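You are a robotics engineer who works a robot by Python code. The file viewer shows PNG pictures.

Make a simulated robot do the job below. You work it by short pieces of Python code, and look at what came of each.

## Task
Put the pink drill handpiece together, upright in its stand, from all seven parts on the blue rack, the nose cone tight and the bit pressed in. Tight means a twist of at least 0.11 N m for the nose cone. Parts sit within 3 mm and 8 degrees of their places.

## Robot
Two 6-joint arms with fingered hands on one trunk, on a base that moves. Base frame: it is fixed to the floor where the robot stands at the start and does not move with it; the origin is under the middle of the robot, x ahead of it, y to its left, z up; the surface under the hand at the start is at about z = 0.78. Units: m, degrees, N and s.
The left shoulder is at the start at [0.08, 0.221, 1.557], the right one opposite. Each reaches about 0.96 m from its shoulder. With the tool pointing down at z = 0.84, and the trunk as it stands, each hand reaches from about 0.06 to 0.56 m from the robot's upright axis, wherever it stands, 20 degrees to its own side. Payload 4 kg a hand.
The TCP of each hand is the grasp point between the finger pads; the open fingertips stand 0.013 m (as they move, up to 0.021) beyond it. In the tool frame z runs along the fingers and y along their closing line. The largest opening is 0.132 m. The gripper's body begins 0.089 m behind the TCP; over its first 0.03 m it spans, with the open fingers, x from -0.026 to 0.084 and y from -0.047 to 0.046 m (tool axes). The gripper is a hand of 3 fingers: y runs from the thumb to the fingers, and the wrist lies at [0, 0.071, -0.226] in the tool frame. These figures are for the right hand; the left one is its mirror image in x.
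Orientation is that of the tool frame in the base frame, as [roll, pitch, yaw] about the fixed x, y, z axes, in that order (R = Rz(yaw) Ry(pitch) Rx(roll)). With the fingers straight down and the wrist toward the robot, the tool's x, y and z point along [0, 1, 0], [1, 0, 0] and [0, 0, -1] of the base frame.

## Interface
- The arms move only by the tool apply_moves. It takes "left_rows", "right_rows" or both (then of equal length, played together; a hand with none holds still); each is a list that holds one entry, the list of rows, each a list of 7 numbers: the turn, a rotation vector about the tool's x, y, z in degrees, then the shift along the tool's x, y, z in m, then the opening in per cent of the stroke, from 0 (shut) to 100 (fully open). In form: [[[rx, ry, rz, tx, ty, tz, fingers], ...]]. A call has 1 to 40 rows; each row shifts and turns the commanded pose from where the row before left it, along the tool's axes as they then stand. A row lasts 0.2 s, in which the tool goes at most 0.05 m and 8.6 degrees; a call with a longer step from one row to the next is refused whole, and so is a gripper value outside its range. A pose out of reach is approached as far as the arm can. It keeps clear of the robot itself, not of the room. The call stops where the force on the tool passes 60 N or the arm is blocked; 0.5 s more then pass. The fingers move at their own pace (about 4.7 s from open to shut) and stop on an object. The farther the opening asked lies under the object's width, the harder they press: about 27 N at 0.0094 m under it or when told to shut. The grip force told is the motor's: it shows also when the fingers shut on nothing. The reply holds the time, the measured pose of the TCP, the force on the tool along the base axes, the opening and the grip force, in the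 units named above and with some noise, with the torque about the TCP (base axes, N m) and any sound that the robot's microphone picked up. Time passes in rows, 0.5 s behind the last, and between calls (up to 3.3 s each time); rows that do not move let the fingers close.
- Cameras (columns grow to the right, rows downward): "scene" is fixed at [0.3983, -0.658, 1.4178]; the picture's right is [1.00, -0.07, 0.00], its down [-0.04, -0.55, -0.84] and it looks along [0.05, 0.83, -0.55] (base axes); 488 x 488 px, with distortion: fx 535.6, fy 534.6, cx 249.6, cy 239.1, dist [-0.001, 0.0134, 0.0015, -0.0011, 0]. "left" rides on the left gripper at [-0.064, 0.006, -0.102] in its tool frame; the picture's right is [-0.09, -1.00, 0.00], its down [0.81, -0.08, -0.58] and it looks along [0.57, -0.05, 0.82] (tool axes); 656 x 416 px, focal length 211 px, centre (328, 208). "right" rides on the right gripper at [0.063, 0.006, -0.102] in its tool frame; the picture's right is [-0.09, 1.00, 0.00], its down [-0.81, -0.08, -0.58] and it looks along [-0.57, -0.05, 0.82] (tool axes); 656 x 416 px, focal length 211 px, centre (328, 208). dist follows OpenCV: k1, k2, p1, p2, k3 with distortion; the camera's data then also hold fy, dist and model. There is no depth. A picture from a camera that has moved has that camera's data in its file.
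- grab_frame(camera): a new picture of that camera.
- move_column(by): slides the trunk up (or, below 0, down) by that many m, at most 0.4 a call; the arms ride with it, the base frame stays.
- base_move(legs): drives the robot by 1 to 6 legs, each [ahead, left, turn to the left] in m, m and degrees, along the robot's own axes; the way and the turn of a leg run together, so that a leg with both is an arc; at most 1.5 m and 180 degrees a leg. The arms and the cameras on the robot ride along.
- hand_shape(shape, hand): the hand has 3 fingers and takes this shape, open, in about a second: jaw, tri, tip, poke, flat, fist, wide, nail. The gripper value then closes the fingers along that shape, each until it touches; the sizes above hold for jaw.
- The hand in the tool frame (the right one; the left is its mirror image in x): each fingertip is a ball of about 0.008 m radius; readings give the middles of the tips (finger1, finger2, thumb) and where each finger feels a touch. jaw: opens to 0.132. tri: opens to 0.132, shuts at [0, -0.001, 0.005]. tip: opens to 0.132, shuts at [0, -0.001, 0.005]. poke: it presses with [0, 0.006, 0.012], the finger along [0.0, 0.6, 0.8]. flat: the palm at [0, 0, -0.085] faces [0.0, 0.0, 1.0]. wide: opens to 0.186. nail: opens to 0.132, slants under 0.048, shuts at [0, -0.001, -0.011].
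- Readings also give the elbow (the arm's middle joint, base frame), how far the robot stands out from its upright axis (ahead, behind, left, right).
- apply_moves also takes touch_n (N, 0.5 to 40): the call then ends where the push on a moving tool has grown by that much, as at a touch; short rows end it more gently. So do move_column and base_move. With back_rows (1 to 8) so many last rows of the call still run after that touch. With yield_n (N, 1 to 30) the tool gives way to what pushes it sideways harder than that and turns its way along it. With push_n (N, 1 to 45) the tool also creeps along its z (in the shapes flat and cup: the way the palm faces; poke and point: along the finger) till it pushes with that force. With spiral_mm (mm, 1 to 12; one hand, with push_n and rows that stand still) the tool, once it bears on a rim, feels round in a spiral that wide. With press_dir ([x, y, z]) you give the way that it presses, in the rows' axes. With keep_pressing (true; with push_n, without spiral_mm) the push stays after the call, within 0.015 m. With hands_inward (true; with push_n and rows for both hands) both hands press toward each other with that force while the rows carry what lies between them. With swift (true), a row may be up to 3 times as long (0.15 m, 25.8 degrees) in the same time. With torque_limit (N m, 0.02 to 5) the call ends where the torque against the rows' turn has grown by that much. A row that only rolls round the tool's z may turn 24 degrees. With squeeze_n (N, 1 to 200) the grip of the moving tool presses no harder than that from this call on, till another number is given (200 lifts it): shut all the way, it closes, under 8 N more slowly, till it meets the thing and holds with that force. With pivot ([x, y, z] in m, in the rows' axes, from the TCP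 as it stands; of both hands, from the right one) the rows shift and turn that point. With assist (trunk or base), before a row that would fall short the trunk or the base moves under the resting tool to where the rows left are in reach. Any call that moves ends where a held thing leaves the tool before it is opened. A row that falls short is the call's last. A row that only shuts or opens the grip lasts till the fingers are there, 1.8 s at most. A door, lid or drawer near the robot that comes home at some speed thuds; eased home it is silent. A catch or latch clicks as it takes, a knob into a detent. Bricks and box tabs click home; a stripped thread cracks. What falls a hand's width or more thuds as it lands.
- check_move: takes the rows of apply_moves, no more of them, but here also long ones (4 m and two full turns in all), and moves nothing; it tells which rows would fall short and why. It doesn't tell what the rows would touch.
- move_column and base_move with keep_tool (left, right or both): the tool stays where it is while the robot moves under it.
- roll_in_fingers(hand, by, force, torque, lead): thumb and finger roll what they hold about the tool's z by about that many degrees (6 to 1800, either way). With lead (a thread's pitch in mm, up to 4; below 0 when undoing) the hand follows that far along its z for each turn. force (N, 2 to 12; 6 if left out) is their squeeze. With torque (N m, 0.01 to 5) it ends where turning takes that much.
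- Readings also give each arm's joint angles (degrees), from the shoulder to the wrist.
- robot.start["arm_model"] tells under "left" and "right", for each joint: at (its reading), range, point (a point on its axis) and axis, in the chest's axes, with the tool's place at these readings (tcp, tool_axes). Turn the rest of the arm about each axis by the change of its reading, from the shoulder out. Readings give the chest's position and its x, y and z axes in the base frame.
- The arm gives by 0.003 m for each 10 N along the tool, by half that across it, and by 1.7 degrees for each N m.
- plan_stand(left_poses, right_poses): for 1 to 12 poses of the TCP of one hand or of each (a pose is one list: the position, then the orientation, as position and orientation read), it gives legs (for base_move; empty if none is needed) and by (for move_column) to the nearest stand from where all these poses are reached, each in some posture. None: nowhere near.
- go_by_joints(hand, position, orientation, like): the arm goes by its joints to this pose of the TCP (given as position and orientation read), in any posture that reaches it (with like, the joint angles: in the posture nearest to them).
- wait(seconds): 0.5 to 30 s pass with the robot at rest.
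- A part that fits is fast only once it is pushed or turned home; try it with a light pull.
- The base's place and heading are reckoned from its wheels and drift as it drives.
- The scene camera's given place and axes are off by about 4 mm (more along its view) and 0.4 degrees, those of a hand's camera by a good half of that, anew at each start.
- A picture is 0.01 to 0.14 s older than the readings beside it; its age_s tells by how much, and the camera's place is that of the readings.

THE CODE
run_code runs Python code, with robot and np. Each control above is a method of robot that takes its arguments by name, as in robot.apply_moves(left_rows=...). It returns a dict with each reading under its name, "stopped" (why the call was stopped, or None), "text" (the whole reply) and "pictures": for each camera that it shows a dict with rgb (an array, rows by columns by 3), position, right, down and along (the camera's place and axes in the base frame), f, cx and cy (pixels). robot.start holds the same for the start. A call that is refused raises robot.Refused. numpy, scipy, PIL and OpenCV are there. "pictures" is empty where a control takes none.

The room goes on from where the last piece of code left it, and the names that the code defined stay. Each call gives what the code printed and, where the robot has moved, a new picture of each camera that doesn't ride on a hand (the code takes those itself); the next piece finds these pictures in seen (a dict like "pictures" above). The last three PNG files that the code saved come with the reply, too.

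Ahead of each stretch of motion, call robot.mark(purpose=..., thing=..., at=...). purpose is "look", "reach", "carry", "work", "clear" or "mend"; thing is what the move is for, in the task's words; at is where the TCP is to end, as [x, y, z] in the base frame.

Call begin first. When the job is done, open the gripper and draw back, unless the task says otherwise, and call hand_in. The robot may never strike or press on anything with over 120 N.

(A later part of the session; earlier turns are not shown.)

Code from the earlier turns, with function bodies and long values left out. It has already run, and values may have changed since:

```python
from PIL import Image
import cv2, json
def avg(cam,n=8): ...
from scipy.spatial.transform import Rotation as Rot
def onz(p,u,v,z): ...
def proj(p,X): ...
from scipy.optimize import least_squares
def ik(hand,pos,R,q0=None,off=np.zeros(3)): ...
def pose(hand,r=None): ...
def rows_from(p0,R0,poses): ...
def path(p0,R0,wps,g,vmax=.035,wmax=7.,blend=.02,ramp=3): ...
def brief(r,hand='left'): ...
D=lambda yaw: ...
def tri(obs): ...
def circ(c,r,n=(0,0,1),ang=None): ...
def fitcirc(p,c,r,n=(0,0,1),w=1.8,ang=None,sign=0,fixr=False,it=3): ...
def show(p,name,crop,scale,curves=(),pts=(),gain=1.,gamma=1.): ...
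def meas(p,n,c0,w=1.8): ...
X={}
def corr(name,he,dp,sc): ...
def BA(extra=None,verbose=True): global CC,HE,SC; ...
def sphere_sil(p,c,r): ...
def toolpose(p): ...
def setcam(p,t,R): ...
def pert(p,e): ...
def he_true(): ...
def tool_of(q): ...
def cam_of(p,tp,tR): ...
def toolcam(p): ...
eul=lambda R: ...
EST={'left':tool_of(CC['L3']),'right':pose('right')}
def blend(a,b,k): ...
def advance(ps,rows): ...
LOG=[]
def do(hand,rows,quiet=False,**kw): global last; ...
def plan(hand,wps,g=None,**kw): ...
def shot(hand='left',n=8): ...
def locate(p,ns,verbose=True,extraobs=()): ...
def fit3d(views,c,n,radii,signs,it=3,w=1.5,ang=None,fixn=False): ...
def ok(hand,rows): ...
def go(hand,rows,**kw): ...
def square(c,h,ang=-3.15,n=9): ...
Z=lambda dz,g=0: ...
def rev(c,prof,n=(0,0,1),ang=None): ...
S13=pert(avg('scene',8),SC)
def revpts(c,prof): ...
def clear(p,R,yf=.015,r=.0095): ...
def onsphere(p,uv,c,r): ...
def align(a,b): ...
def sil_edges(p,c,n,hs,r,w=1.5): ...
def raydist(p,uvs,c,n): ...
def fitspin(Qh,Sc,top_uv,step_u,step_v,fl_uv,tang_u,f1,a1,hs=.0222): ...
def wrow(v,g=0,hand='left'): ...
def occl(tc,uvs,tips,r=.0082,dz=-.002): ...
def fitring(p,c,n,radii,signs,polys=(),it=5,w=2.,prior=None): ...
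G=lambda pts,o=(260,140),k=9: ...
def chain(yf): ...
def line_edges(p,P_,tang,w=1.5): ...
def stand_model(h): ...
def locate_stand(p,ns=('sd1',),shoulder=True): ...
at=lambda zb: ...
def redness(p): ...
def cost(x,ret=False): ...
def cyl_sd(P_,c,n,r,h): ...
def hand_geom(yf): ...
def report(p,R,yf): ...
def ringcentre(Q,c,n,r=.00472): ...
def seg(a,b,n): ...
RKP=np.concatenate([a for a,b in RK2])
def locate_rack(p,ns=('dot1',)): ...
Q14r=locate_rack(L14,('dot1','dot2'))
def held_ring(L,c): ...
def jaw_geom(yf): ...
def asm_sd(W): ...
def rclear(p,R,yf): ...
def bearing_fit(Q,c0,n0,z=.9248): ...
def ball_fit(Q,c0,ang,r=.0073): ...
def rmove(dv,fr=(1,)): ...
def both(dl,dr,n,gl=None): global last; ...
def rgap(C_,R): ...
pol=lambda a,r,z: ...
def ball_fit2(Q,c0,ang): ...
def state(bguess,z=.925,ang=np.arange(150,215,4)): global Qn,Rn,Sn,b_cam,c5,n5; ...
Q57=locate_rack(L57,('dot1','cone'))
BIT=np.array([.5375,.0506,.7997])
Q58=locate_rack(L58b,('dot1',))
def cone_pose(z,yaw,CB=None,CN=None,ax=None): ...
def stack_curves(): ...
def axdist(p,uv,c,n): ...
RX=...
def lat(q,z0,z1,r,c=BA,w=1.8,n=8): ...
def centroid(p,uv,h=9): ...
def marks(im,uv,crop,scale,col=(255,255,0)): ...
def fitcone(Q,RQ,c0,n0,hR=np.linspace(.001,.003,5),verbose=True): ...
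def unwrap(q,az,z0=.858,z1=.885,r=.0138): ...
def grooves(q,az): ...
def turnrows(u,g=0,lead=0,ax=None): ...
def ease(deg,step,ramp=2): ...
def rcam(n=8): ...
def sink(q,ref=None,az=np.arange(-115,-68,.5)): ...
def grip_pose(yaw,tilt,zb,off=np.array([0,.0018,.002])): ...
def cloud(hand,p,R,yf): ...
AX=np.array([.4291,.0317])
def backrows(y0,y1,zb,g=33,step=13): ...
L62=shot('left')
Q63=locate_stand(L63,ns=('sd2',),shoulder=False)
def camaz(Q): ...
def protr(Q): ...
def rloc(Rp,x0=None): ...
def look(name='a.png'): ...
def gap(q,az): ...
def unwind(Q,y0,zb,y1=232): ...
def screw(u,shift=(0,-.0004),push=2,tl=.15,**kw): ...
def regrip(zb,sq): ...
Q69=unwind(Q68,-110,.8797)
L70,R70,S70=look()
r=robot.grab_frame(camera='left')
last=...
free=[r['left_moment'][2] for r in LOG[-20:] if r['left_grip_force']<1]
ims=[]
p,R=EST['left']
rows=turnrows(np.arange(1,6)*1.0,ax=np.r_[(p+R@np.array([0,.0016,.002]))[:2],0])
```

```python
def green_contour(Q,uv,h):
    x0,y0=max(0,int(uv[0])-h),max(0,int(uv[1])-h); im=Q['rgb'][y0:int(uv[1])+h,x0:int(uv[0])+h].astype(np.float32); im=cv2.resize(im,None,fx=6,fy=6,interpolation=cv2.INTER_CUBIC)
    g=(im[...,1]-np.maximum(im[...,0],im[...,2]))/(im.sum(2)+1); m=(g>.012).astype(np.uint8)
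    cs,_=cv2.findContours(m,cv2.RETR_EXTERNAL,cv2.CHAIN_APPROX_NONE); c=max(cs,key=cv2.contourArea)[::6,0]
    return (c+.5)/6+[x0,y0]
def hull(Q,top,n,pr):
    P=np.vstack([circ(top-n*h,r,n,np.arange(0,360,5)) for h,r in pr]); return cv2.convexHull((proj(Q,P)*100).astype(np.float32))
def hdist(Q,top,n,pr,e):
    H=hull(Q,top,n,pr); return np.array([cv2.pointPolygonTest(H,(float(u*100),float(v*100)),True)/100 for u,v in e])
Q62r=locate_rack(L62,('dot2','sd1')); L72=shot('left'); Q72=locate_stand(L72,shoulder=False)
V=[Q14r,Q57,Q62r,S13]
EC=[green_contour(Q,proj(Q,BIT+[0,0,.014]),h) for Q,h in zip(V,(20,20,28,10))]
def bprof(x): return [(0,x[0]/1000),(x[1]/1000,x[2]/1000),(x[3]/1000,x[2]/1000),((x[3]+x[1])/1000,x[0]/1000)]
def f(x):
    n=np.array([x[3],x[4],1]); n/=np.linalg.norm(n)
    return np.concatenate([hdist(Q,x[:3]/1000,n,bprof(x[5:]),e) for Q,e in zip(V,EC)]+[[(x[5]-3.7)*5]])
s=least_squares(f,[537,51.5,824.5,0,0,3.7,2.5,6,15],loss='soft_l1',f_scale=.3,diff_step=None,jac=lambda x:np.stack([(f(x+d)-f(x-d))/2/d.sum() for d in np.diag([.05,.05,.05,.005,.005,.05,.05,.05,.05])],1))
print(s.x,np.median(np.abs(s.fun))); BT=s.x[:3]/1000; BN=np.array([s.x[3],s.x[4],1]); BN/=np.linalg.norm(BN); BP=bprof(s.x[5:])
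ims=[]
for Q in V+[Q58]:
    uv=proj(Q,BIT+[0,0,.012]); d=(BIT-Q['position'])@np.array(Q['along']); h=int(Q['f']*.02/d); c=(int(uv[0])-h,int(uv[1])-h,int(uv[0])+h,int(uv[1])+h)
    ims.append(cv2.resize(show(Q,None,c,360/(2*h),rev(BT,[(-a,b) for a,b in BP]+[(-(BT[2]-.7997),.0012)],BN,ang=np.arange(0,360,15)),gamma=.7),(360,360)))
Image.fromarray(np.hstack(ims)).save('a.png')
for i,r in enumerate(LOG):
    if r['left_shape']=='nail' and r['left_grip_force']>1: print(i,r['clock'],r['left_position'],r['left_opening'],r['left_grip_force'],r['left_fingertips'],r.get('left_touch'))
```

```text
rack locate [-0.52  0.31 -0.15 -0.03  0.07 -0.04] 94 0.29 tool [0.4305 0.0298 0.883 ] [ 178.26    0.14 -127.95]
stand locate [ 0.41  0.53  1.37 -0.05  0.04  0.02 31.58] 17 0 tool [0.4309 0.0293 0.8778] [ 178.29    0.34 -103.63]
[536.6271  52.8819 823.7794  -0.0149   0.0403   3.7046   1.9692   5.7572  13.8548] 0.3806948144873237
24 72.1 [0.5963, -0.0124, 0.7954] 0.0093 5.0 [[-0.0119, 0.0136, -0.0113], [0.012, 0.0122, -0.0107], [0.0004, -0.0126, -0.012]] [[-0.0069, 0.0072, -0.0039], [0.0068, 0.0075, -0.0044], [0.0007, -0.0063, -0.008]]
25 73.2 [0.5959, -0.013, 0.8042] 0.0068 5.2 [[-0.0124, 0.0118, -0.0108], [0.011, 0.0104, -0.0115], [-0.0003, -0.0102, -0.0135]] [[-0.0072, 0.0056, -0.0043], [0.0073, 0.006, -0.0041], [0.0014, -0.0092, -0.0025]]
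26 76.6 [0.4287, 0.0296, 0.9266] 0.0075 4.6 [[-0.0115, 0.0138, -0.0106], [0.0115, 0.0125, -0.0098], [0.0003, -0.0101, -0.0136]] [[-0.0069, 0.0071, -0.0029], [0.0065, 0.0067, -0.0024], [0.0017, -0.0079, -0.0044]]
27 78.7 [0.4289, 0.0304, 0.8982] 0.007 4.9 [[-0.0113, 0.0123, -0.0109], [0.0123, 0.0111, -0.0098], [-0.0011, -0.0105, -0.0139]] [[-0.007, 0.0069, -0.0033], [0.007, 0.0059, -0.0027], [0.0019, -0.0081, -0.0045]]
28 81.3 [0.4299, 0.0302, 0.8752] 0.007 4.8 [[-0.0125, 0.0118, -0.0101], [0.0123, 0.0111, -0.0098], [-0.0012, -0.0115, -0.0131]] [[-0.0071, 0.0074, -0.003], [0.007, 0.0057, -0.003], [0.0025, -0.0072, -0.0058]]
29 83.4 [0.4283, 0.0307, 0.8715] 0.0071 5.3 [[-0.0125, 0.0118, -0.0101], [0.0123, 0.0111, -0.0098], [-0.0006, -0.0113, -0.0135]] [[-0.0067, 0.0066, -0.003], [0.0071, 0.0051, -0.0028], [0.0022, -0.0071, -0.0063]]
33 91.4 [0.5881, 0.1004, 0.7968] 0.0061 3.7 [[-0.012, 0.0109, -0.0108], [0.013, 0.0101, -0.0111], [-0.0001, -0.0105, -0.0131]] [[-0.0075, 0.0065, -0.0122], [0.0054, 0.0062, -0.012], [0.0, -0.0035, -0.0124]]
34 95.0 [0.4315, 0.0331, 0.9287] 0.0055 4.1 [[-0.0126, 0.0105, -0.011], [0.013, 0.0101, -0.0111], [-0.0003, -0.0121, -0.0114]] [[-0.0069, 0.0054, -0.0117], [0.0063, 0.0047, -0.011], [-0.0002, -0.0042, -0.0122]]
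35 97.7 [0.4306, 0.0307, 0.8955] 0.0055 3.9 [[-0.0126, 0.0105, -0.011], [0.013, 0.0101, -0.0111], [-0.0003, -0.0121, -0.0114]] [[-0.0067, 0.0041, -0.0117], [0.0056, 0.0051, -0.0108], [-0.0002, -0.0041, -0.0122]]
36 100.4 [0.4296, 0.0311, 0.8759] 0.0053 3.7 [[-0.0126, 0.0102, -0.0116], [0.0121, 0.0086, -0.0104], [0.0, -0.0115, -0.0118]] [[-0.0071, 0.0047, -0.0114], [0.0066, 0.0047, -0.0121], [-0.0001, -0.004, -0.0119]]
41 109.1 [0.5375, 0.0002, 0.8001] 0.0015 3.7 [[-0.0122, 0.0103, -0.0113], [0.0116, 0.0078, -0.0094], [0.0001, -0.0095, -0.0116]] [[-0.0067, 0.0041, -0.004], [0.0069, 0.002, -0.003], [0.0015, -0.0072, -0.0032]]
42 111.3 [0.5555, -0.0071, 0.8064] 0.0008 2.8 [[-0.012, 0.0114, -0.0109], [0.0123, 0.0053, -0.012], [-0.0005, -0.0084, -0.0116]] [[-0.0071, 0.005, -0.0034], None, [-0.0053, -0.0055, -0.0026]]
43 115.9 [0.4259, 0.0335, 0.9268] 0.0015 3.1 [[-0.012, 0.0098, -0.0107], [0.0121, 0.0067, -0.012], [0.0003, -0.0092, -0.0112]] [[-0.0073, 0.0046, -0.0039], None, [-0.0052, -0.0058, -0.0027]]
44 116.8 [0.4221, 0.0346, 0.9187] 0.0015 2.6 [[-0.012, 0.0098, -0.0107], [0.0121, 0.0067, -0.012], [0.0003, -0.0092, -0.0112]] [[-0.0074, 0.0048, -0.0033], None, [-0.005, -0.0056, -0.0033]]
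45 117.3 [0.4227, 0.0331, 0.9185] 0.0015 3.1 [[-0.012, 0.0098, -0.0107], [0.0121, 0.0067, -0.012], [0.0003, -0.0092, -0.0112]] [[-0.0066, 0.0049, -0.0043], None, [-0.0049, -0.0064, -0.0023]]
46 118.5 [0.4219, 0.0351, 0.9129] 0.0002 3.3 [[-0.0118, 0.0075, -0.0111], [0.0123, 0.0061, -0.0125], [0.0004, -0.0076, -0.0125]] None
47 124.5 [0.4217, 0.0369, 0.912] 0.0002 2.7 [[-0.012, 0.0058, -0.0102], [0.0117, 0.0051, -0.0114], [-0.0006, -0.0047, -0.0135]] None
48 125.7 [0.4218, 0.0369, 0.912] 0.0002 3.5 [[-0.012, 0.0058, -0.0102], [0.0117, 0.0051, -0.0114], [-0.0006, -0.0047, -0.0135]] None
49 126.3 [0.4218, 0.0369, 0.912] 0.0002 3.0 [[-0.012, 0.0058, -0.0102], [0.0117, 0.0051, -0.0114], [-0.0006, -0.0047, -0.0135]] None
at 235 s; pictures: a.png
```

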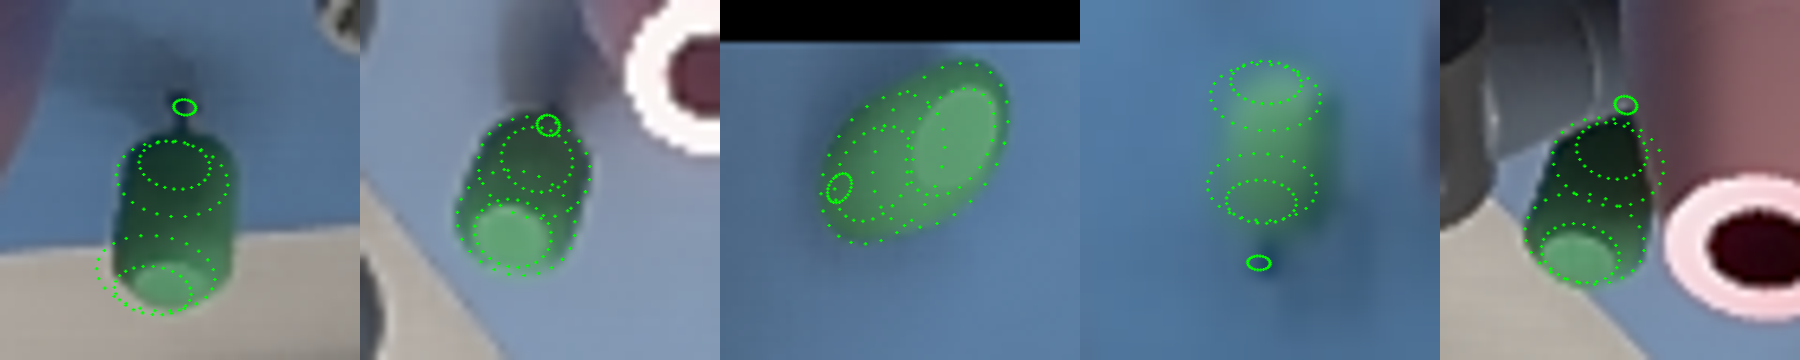

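```python
EST['left']=blend(tool_of(Q72),pose('left'),.5); t,R=EST['left']
YB=-85
RB=D(YB)@Rot.from_rotvec(np.radians([-1.7,0,0])).as_matrix()
offB=np.array([-.0058,-.0004,.0025])
PB=BT-BN*.0078-RB@offB; print(PB,ik('left',PB,RB))
rows=[Z(0,27)]+plan('left',[(t+[0,0,.078],R),(np.array([.485,.038,.95]),D(-94)),(PB+[0,0,.07],RB),(PB+[0,0,.025],RB)],g=lambda s:27 if s<.3 else 13,vmax=.02,blend=.018,ramp=3)
ps=EST['left']; o=[]
for r_ in rows:
    ps=advance(ps,[r_]); A,ra=cloud('left',*ps,.008+r_[6]*.00066); o.append(round(float((np.hypot(np.maximum(np.linalg.norm(A[:,:2]-AX,axis=1)-.007,0),np.maximum(A[:,2]-.9227,0))-ra).min()*1000)))
print(o,len(rows))
assert min(o)>=7
robot.mark(purpose='reach',thing='bit',at=[float(v) for v in PB])
go('left',rows)
L73=shot('left'); Q73=cam_of(L73,*blend(L73['est'],toolpose(L73),.4))
show(Q73,'a.png',(0,0,656,416),2,rev(BT,[(-a,b) for a,b in BP[:1]],BN,ang=np.arange(0,360,30))+[RKP],pts=[X['dot1'],X['dot2'],X['sd1']],gamma=.7);
```

```text
[0.5369 0.0468 0.8185] (array([ -24.3538,   17.3761,    0.    ,   44.9515,  -34.2099,  -32.6131, -126.3577]), np.float64(8.065195900857413e-12))
[11, 11, 11, 11, 11, 18, 16, 18, 25, 31, 35, 43, 49, 52, 52, 52, 52] 17
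t 239.9 stop: None | pos [0.5377, 0.0459, 0.8433] ori [178.2, 0.0, -85.6] F [-0.6, -0.5, -0.2] M [-0.02, 0.0, 0.02] open 0.0163 grip 0.0
   meas-pred mm [ 0.8 -0.9 -0.2] tips [[-0.0127, 0.0162, 0.0052], [0.0115, 0.0174, 0.0046], [-0.0003, -0.0173, 0.0041]]
at 240 s; pictures: scene, a.png
```

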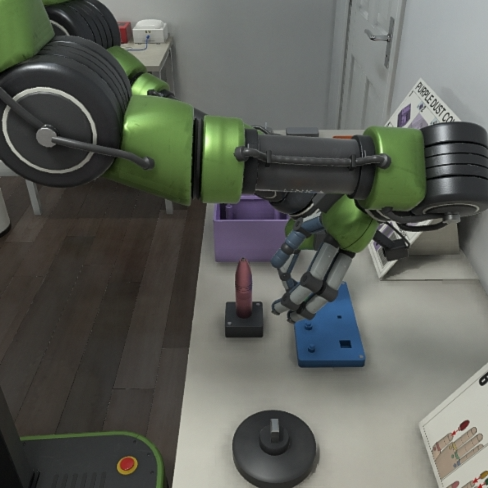

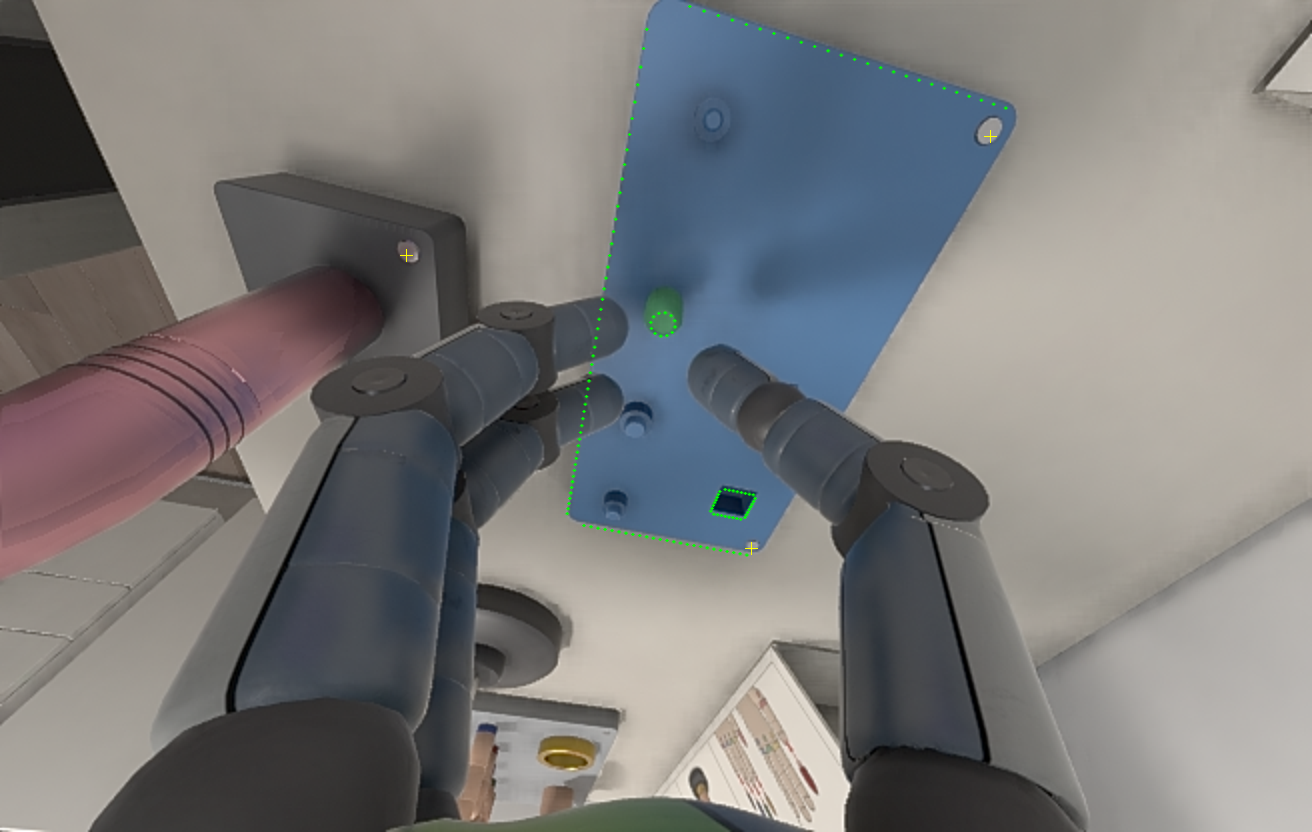

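```python
Q73=locate_rack(L73,('dot1','sd1'))
for Q in (Q14r,Q57,Q58,Q62r,Q73): 
    c,r,e=fitcirc(Q,BT,.0037,sign=-1,w=1.8); print(c,round(r*1000,2),round(e,2),Q['position'])
obs=[(Q,proj(Q,fitcirc(Q,BT,.0037,sign=-1,w=1.8)[0])) for Q in (Q57,Q58,Q62r,Q73)]
s=least_squares(lambda x:np.concatenate([proj(Q,x/1000)-uv for Q,uv in obs]),BT*1000); print(s.x,s.fun)
a=show(Q73,None,(312,135,352,180),16,gamma=.7); b=show(Q73,None,(312,135,352,180),16,rev(s.x/1000,[(-a,b) for a,b in BP],BN,ang=np.arange(0,360,15)),gamma=.7)
Image.fromarray(np.hstack([a,b])).save('a.png')
```

```text
rack locate [ 0.16  1.42 -0.26  0.03 -0.19  0.2 ] 116 0.3 tool [0.5369 0.0453 0.8446] [178.24   0.03 -85.58]
[0.5356 0.0515 0.8238] 4.63 0.14 [0.6549 0.0122 0.9222]
[0.5362 0.0527 0.8238] 3.52 0.01 [0.6053 0.1116 0.9735]
[0.5358 0.0522 0.8238] 3.43 0.01 [0.6075 0.112  0.9172]
[0.5371 0.0529 0.8238] 3.6 0.06 [0.4636 0.0761 0.9829]
[0.5367 0.0525 0.8238] 3.61 0.07 [0.5302 0.102  0.9443]
[536.6374  52.9794 824.839 ] [ 0.0289  0.1325 -0.0516 -0.0599  0.0501  0.0482  0.0398 -0.0832]
at 240 s; pictures: a.png
```

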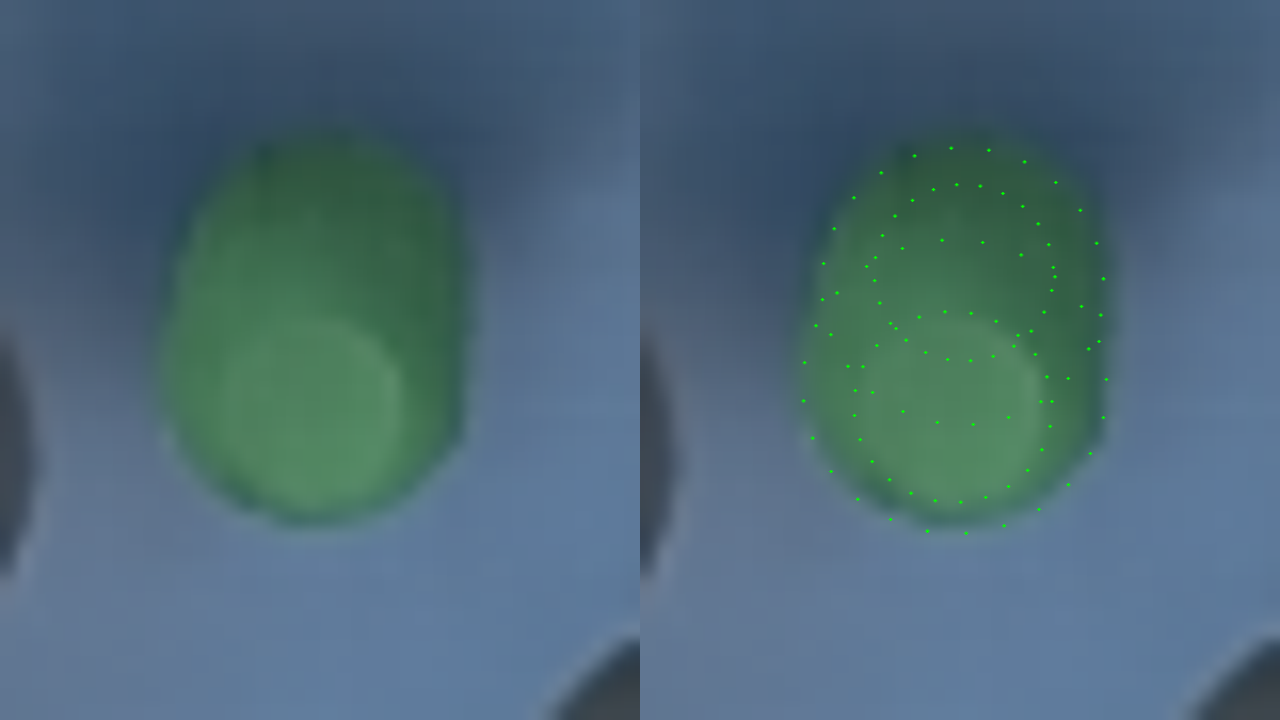

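```python
BT=s.x/1000
V=[Q57,Q62r,Q73]; EC=[green_contour(Q,proj(Q,BIT+[0,0,.014]),h) for Q,h in zip(V,(20,28,22))]
def bprof(x): return [(0,.0036),(x[0]/1000,x[1]/1000),(x[2]/1000,x[1]/1000),(.018,.0036)]
def f(x):
    n=np.array([x[0],x[1],1]); n/=np.linalg.norm(n)
    return np.concatenate([hdist(Q,BT,n,bprof(x[2:5]),e)-x[5] for Q,e in zip(V,EC)])
s=least_squares(f,[0,0.03,3,6,16,.2],loss='soft_l1',f_scale=.3,jac=lambda x:np.stack([(f(x+d)-f(x-d))/2/d.sum() for d in np.diag([.005,.005,.05,.05,.05,.05])],1))
print(s.x,np.median(np.abs(s.fun))); BN=np.array([s.x[0],s.x[1],1]); BN/=np.linalg.norm(BN); BP=bprof(s.x[2:5])
assert BN[2]>.997
EST['left']=tool_of(Q73); PB=BT-BN*.0088-RB@offB; print(PB)
rows=plan('left',[(PB+[0,0,.014],RB),(PB,RB)],g=13,vmax=.008,blend=.005,ramp=1.5); print(len(rows))
go('left',rows)
L74=shot('left'); Q74=locate_rack(L74,('dot1','sd1')); t,R=tool_of(Q74)
c,r,e=fitcirc(Q74,BT,.0036,sign=-1,w=1.8); print(c,r,e,'head in tool',R.T@(c-BN*.0088-t)*1000)
tips=np.array(last['left_fingertips'])-[0,0,.002]
show(Q74,'a.png',(270,120,400,230),8,rev(c,[(-a,b) for a,b in BP],BN,ang=np.arange(0,360,15))+[sphere_sil(Q74,t+R@p,.008) for p in tips],gamma=.7);
```

```text
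[-0.008   0.027   3.0079  5.9691 14.4467  0.3437] 0.13053058073261734
[0.5369 0.0469 0.8186]
5
t 241.4 stop: None | pos [0.5373, 0.0472, 0.8176] ori [178.2, 0.2, -85.2] F [-0.4, 1.1, 0.2] M [-0.01, -0.01, 0.0] open 0.0163 grip 0.1
   meas-pred mm [ 0.4  0.3 -1. ] tips [[-0.0127, 0.0162, 0.0052], [0.0115, 0.0174, 0.0046], [-0.0003, -0.0173, 0.0041]]
rack locate [ 0.17  0.75  0.5   0.06 -0.12  0.01] 114 0.3 tool [0.5376 0.0465 0.8184] [178.21   0.05 -85.13]
[0.5367 0.0529 0.8248] 0.0035511960070471146 0.05330177274075489 head in tool [-6.2007  0.2036  2.3479]
at 241 s; pictures: scene, a.png
```

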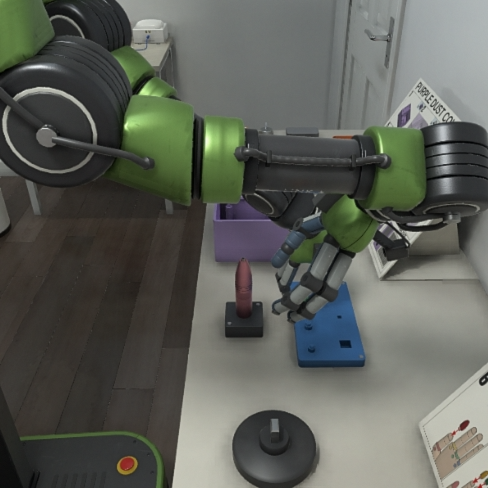

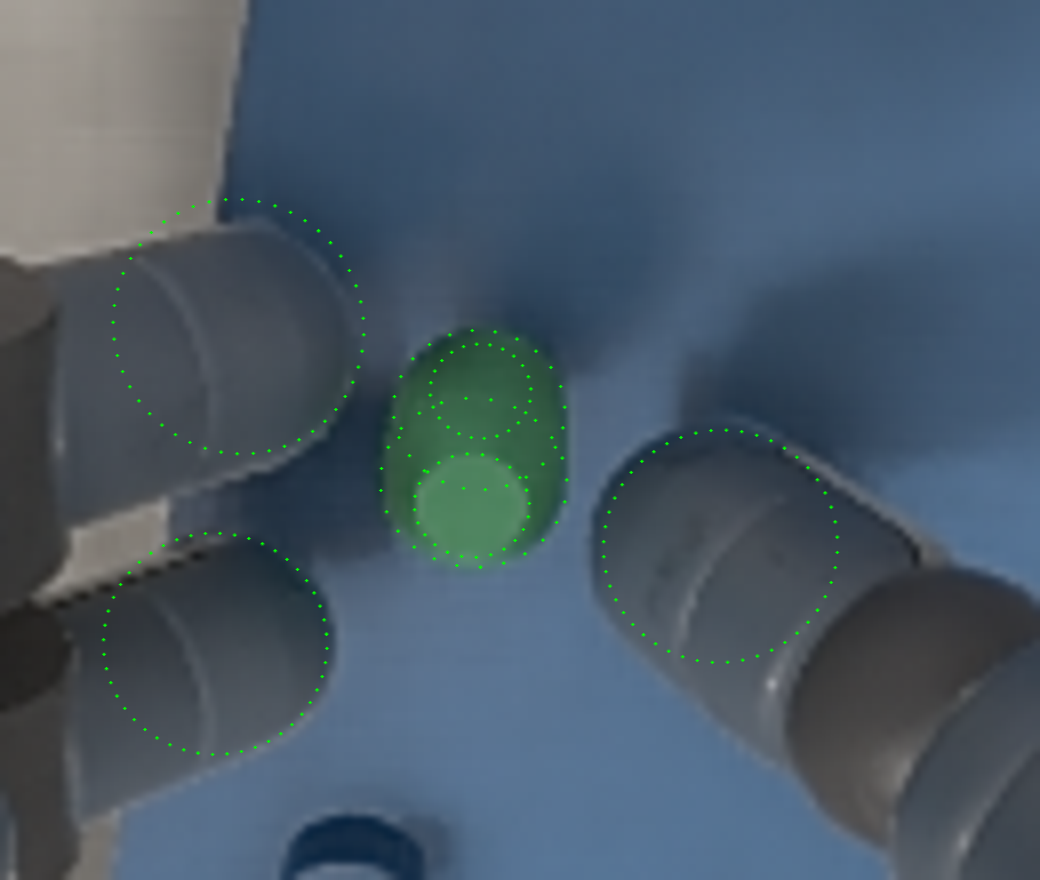

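```python
EST['left']=tool_of(Q74)
go('left',[[0,0,0,-.0007,.0002,0,10],Z(0,0)],squeeze_n=6)
L75=shot('left'); Q75=locate_rack(L75,('dot1','sd1')); t,R=tool_of(Q75)
c,r,e=fitcirc(Q75,BT,.0036,sign=-1,w=2.2); print(c,r,e,'head in tool',R.T@(c-BN*.0088-t)*1000)
tips=np.array(last['left_fingertips'])-[0,0,.002]
show(Q75,'a.png',(270,120,400,230),8,rev(c,[(-a,b) for a,b in BP],BN,ang=np.arange(0,360,15))+[sphere_sil(Q75,t+R@p,.008) for p in tips],gamma=.7);
```

```text
t 243.0 stop: None | pos [0.5371, 0.0479, 0.8178] ori [178.2, 0.1, -85.2] F [1.0, 0.3, 0.3] M [0.0, -0.06, -0.06] open 0.003 grip 2.5
   meas-pred mm [-0.2  0.7 -0.6] tips [[-0.0119, 0.0107, 0.0059], [0.0129, 0.0062, 0.0036], [0.0001, -0.0104, 0.004]]
   > left_touch: [[-0.0096, 0.0053, 0.0047], -, [-0.0027, -0.0051, 0.0053]]
rack locate [ 0.01  0.15  0.11  0.05 -0.03  0.03] 108 0.29 tool [0.5373 0.0475 0.8181] [178.24   0.07 -85.13]
[0.5355 0.0536 0.8248] 0.003644962913777485 0.10493702533535966 head in tool [-5.9567  1.1844  2.1348]
at 243 s; pictures: scene, a.png
```

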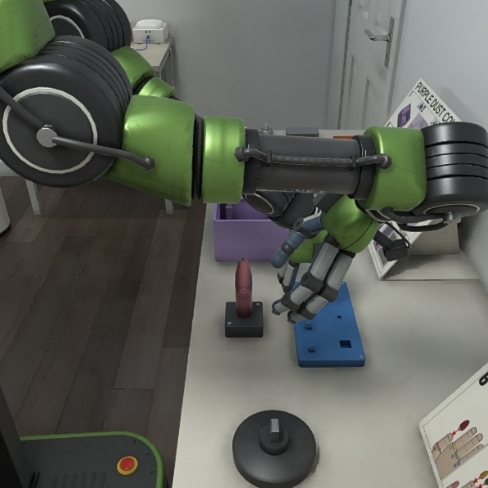

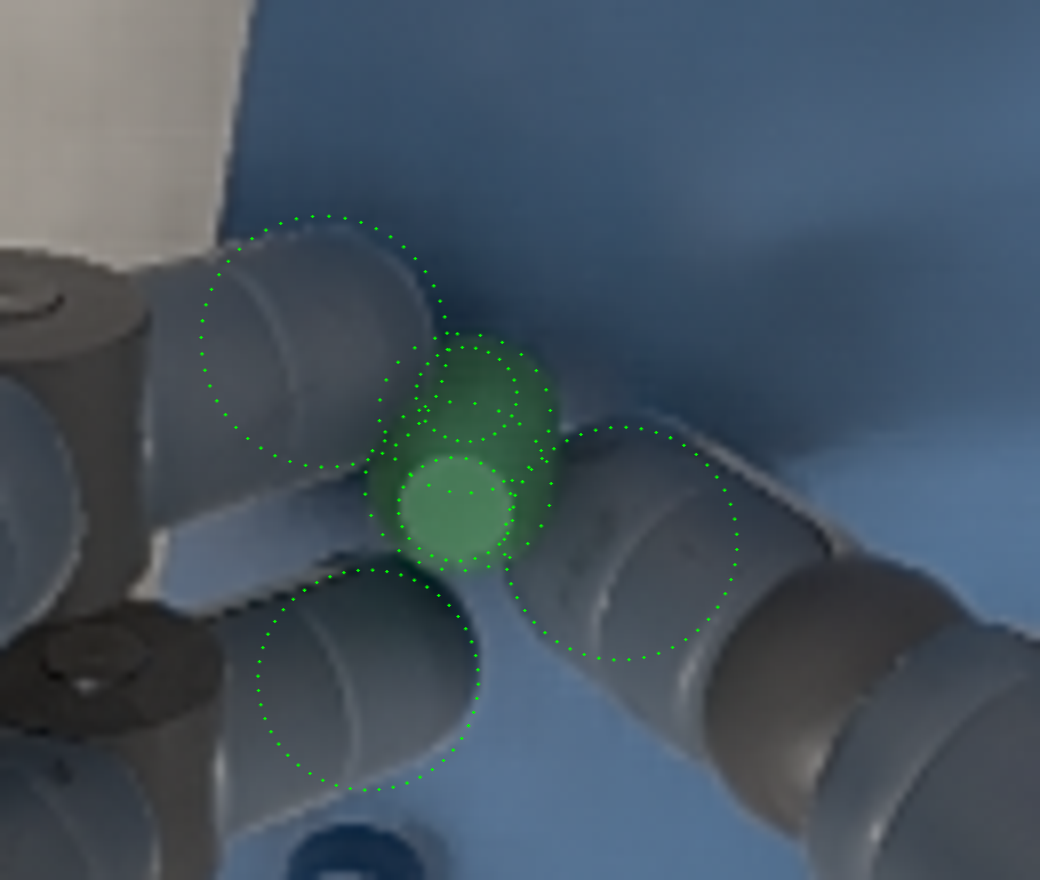

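```python
EST['left']=tool_of(Q75); t,R=EST['left']
offB=np.array([-.0059,.0003,.0025]); ST3=np.array([.4291,.0318,.9227])
p1=ST3+[0,0,.041]-RB@offB
poses=[(t+[0,0,z],R,0) for z in (.002,.006,.012,.020,.031,.045)]
more=path(poses[-1][0],R,[(np.array([.53,.046,.92]),R),(np.array([.485,.036,.972]),RB),(p1+[0,0,.008],RB),(p1,RB)],0,vmax=.02,blend=.02,ramp=1.5)
rows=rows_from(t,R,poses+more); ps=EST['left']
for r_ in rows:
    ps=advance(ps,[r_]); b=ps[0]+ps[1]@offB-[0,0,.036]; print(np.round([np.linalg.norm(b[:2]-AX)*1000,(b[2]-.9227)*1000],0),end=' ')
robot.mark(purpose='carry',thing='bit',at=[float(v) for v in ST3+[0,0,.018]-RB@offB])
go('left',rows)
L76=shot('left'); R76=shot('right'); S76=pert(avg('scene',10),SC)
a=show(L76,None,(270,110,400,230),7,gamma=.6); b=show(R76,None,(90,110,160,215),8,gamma=.7); c=show(S76,None,(224,215,264,285),12,gamma=.7)
Image.fromarray(np.hstack([a,b,c])).save('a.png')
```

```text
[ 110. -141.] [ 110. -137.] [ 110. -131.] [ 110. -123.] [ 110. -112.] [110. -98.] [109. -92.] [106. -74.] [104. -57.] [ 98. -40.] [ 89. -26.] [ 77. -13.] [65.  0.] [50.  9.] [34. 12.] [16. 12.] [ 1. 10.] [0. 5.] t 246.9 stop: None | pos [0.4289, 0.0267, 0.9666] ori [178.4, 0.1, -84.6] F [-0.7, 0.2, 0.4] M [0.01, -0.01, -0.04] open 0.003 grip 3.1
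   meas-pred mm [-1.1  0.7  0.4] tips [[-0.0113, 0.0125, 0.0055], [0.0129, 0.0062, 0.0036], [0.0001, -0.0104, 0.004]]
   > left_touch: [[-0.0091, 0.0065, 0.005], -, [-0.0031, -0.0046, 0.0038]]
at 247 s; pictures: scene, a.png
```

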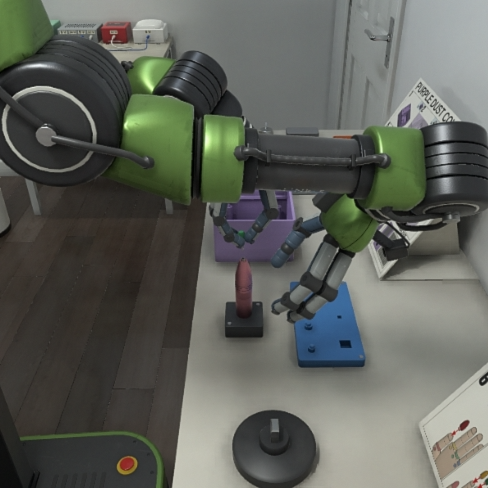

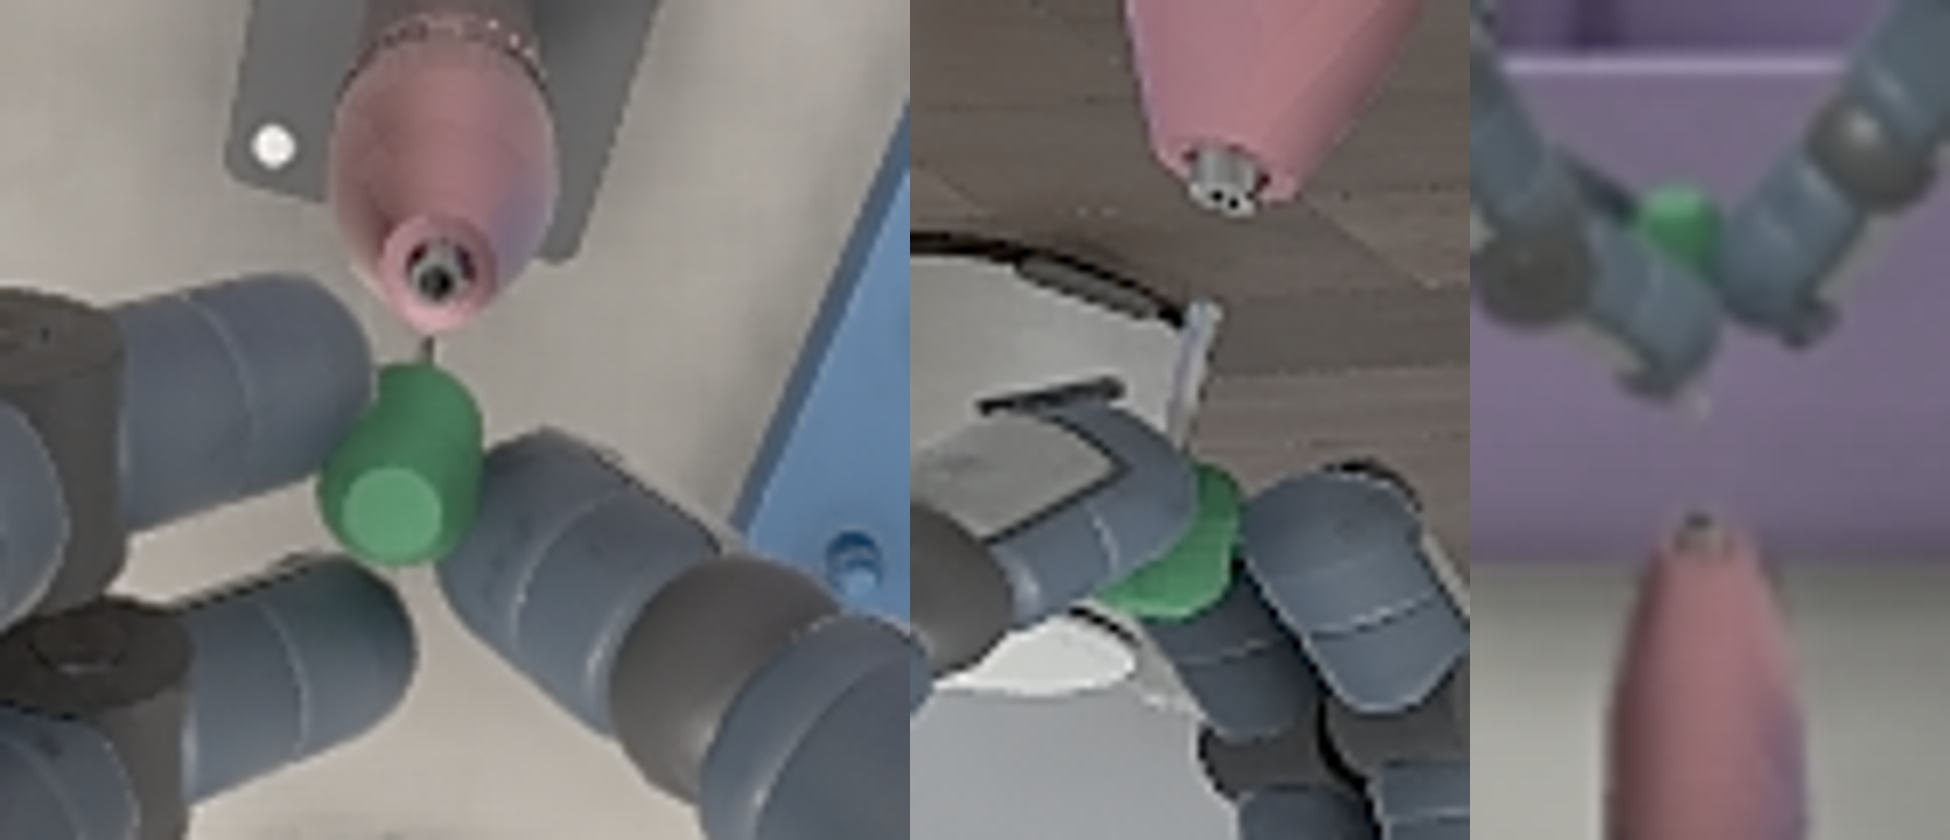

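```python
Q76=locate_stand(L76,shoulder=False); RQ76=rloc(R76)
Q70=locate_stand(L70,ns=('sd1','sd2'),shoulder=False)
for Q in (Q63,Q69,Q70,Q72,Q76): print(fitcirc(Q,ST3,.0017,sign=1,w=2.2))
def grid(im,crop,scale,st=2):
    for x in range(crop[0],crop[2]):
        if x%st==0: cv2.line(im,((x-crop[0])*scale,0),((x-crop[0])*scale,8),(255,255,0),1); 
        if x%(2*st)==0: cv2.putText(im,str(x),((x-crop[0])*scale-12,22),0,.4,(255,255,0),1)
    for y in range(crop[1],crop[3]):
        if y%st==0: cv2.line(im,(0,(y-crop[1])*scale),(8,(y-crop[1])*scale),(255,255,0),1); cv2.putText(im,str(y),(10,(y-crop[1])*scale+4),0,.4,(255,255,0),1)
    return im
cl=(312,138,348,194); cr=(108,128,144,184)
a=grid(show(Q76,None,cl,20,[circ(ST3,.0017,ang=np.arange(0,360,30)),circ(ST3,.003,ang=np.arange(0,360,20))],gamma=.8),cl,20); b=grid(show(RQ76,None,cr,20,[circ(ST3,.003,ang=np.arange(0,360,20))],gamma=.8),cr,20)
Image.fromarray(np.hstack([a,b])).save('a.png')
```

```text
stand locate [ 0.01 -0.03  0.16 -0.01  0.02 -0.04 31.68] 40 0 tool [0.4294 0.0265 0.9658] [178.39   0.01 -84.73]
stand locate [-0.6   0.19  0.65 -0.03 -0.04 -0.65 31.8 ] 22 0 tool [0.4312 0.0327 0.8785] [178.    -0.18 -44.56]
(array([0.4289, 0.032 , 0.9227]), np.float64(0.0017333285146755026), np.float64(0.045551462185770886))
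(array([0.4285, 0.0312, 0.9227]), np.float64(0.0018130600015663113), np.float64(0.06718197671099943))
(array([0.4301, 0.0322, 0.9227]), np.float64(0.0017521508512135513), np.float64(0.042525735391987736))
(array([0.4291, 0.032 , 0.9227]), np.float64(0.0017155561761476668), np.float64(0.050041783004467724))
(array([0.4296, 0.0317, 0.9227]), np.float64(0.0017696158889353205), np.float64(0.06901191831387965))
at 247 s; pictures: a.png
```

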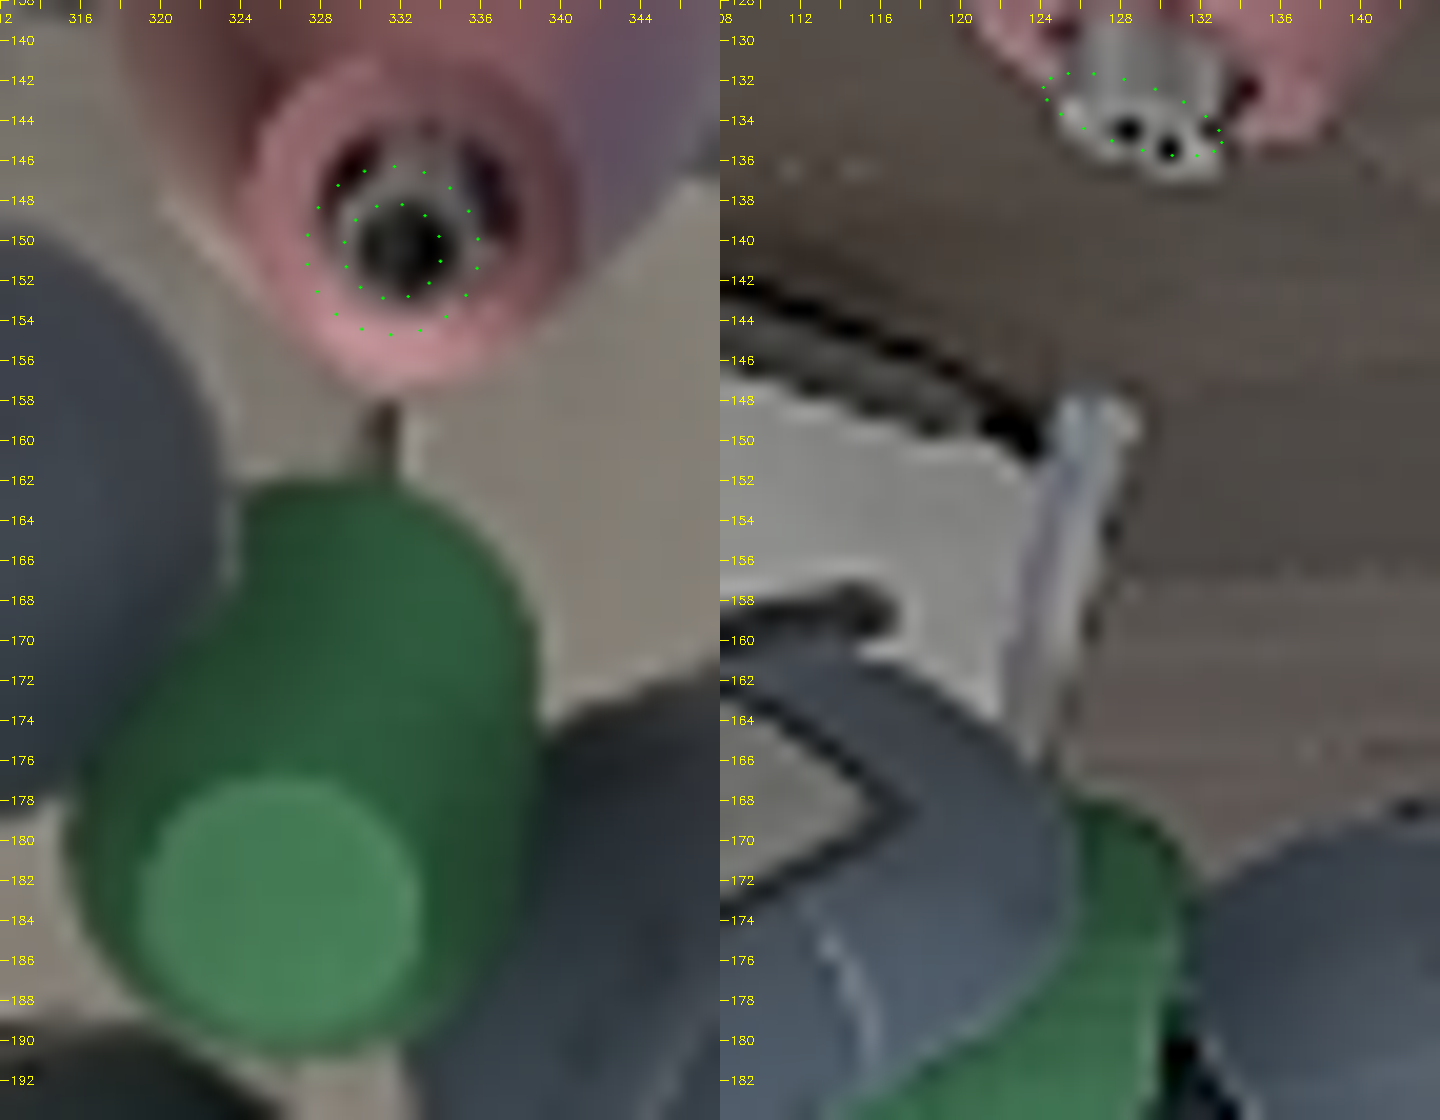

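```python
hL=proj(Q76,fitcirc(Q76,ST3,.0017,sign=1,w=2.2)[0]); hR=np.array([129.2,134.8]); print(hL)
print('hole tri',tri([(Q76,hL),(RQ76,hR)]))
H=onz(Q76,*hL,.9227)
def rloc2(Rp,H,hR):
    q=rloc(Rp); uv=np.array([proj(q,X['sd1']),proj(q,X['sd2']),hR])
    s=least_squares(lambda x:np.r_[((proj(pert(Rp,x),np.array([X['sd1'],X['sd2'],H]))-uv)/np.array([[.3],[.3],[.03]])).ravel(),(x-np.array([-1.1,0,2.7,0,0,-.1]))/np.r_[3,3,3,.3,.3,.3]],RX); print(s.x,s.fun[:6].round(1)); return pert(Rp,s.x)
RQ76=rloc2(R76,H,hR)
TIP,res=tri([(Q76,(331.8,159.6)),(RQ76,(127.0,148.6))]); print('H',H,'tip',TIP,res)
t,R=tool_of(Q76); c,r,e=fitcirc(Q76,t+R@(offB+[0,.001,-.0088]),.0036,sign=-1,w=2.2); print('top',c,r,e,'grip',t+R@offB)
n=(c-TIP); print(np.linalg.norm(n)); n/=np.linalg.norm(n); print(n)
BPm=[(0,.0036),(-.003,.006),(-.0148,.006),(-.018,.0036),(-.024,.0012),(-.03,.0012),(-np.linalg.norm(c-TIP),.0012)]
cr=(104,128,144,194); cs=(230,225,256,266)
a=show(Q76,None,(312,134,348,200),15,rev(c,BPm[:3]+BPm[-1:],n,ang=np.arange(0,360,20)),gamma=.8); b=show(RQ76,None,cr,15,rev(c,BPm,n,ang=np.arange(0,360,20))+[circ(H,.003,ang=np.arange(0,360,20))],gamma=.8)
d=cv2.resize(show(S76,None,cs,24,rev(c,BPm,n,ang=np.arange(0,360,20))+[circ(H,.003,ang=np.arange(0,360,20))],gamma=.8),(628,990))
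Image.fromarray(np.hstack([a,b,d])).save('a.png')
```

```text
[332.3035 150.7965]
hole tri (array([0.4292, 0.0317, 0.9235]), array([0.5, 0.5]))
[-2.8564 -0.8264  1.7593 -0.3428  0.024  -0.0881] [-0.8  0.5  1.2  0.4 -0.  -0.1]
H [0.4296 0.0317 0.9227] tip [0.4295 0.031  0.9369] [0.2 0.2]
top [0.427  0.0325 0.9721] 0.003551954779666351 0.043792209585021814 grip [0.4285 0.0323 0.9633]
0.03536078131742575
[-0.069   0.0443  0.9966]
at 247 s; pictures: a.png
```

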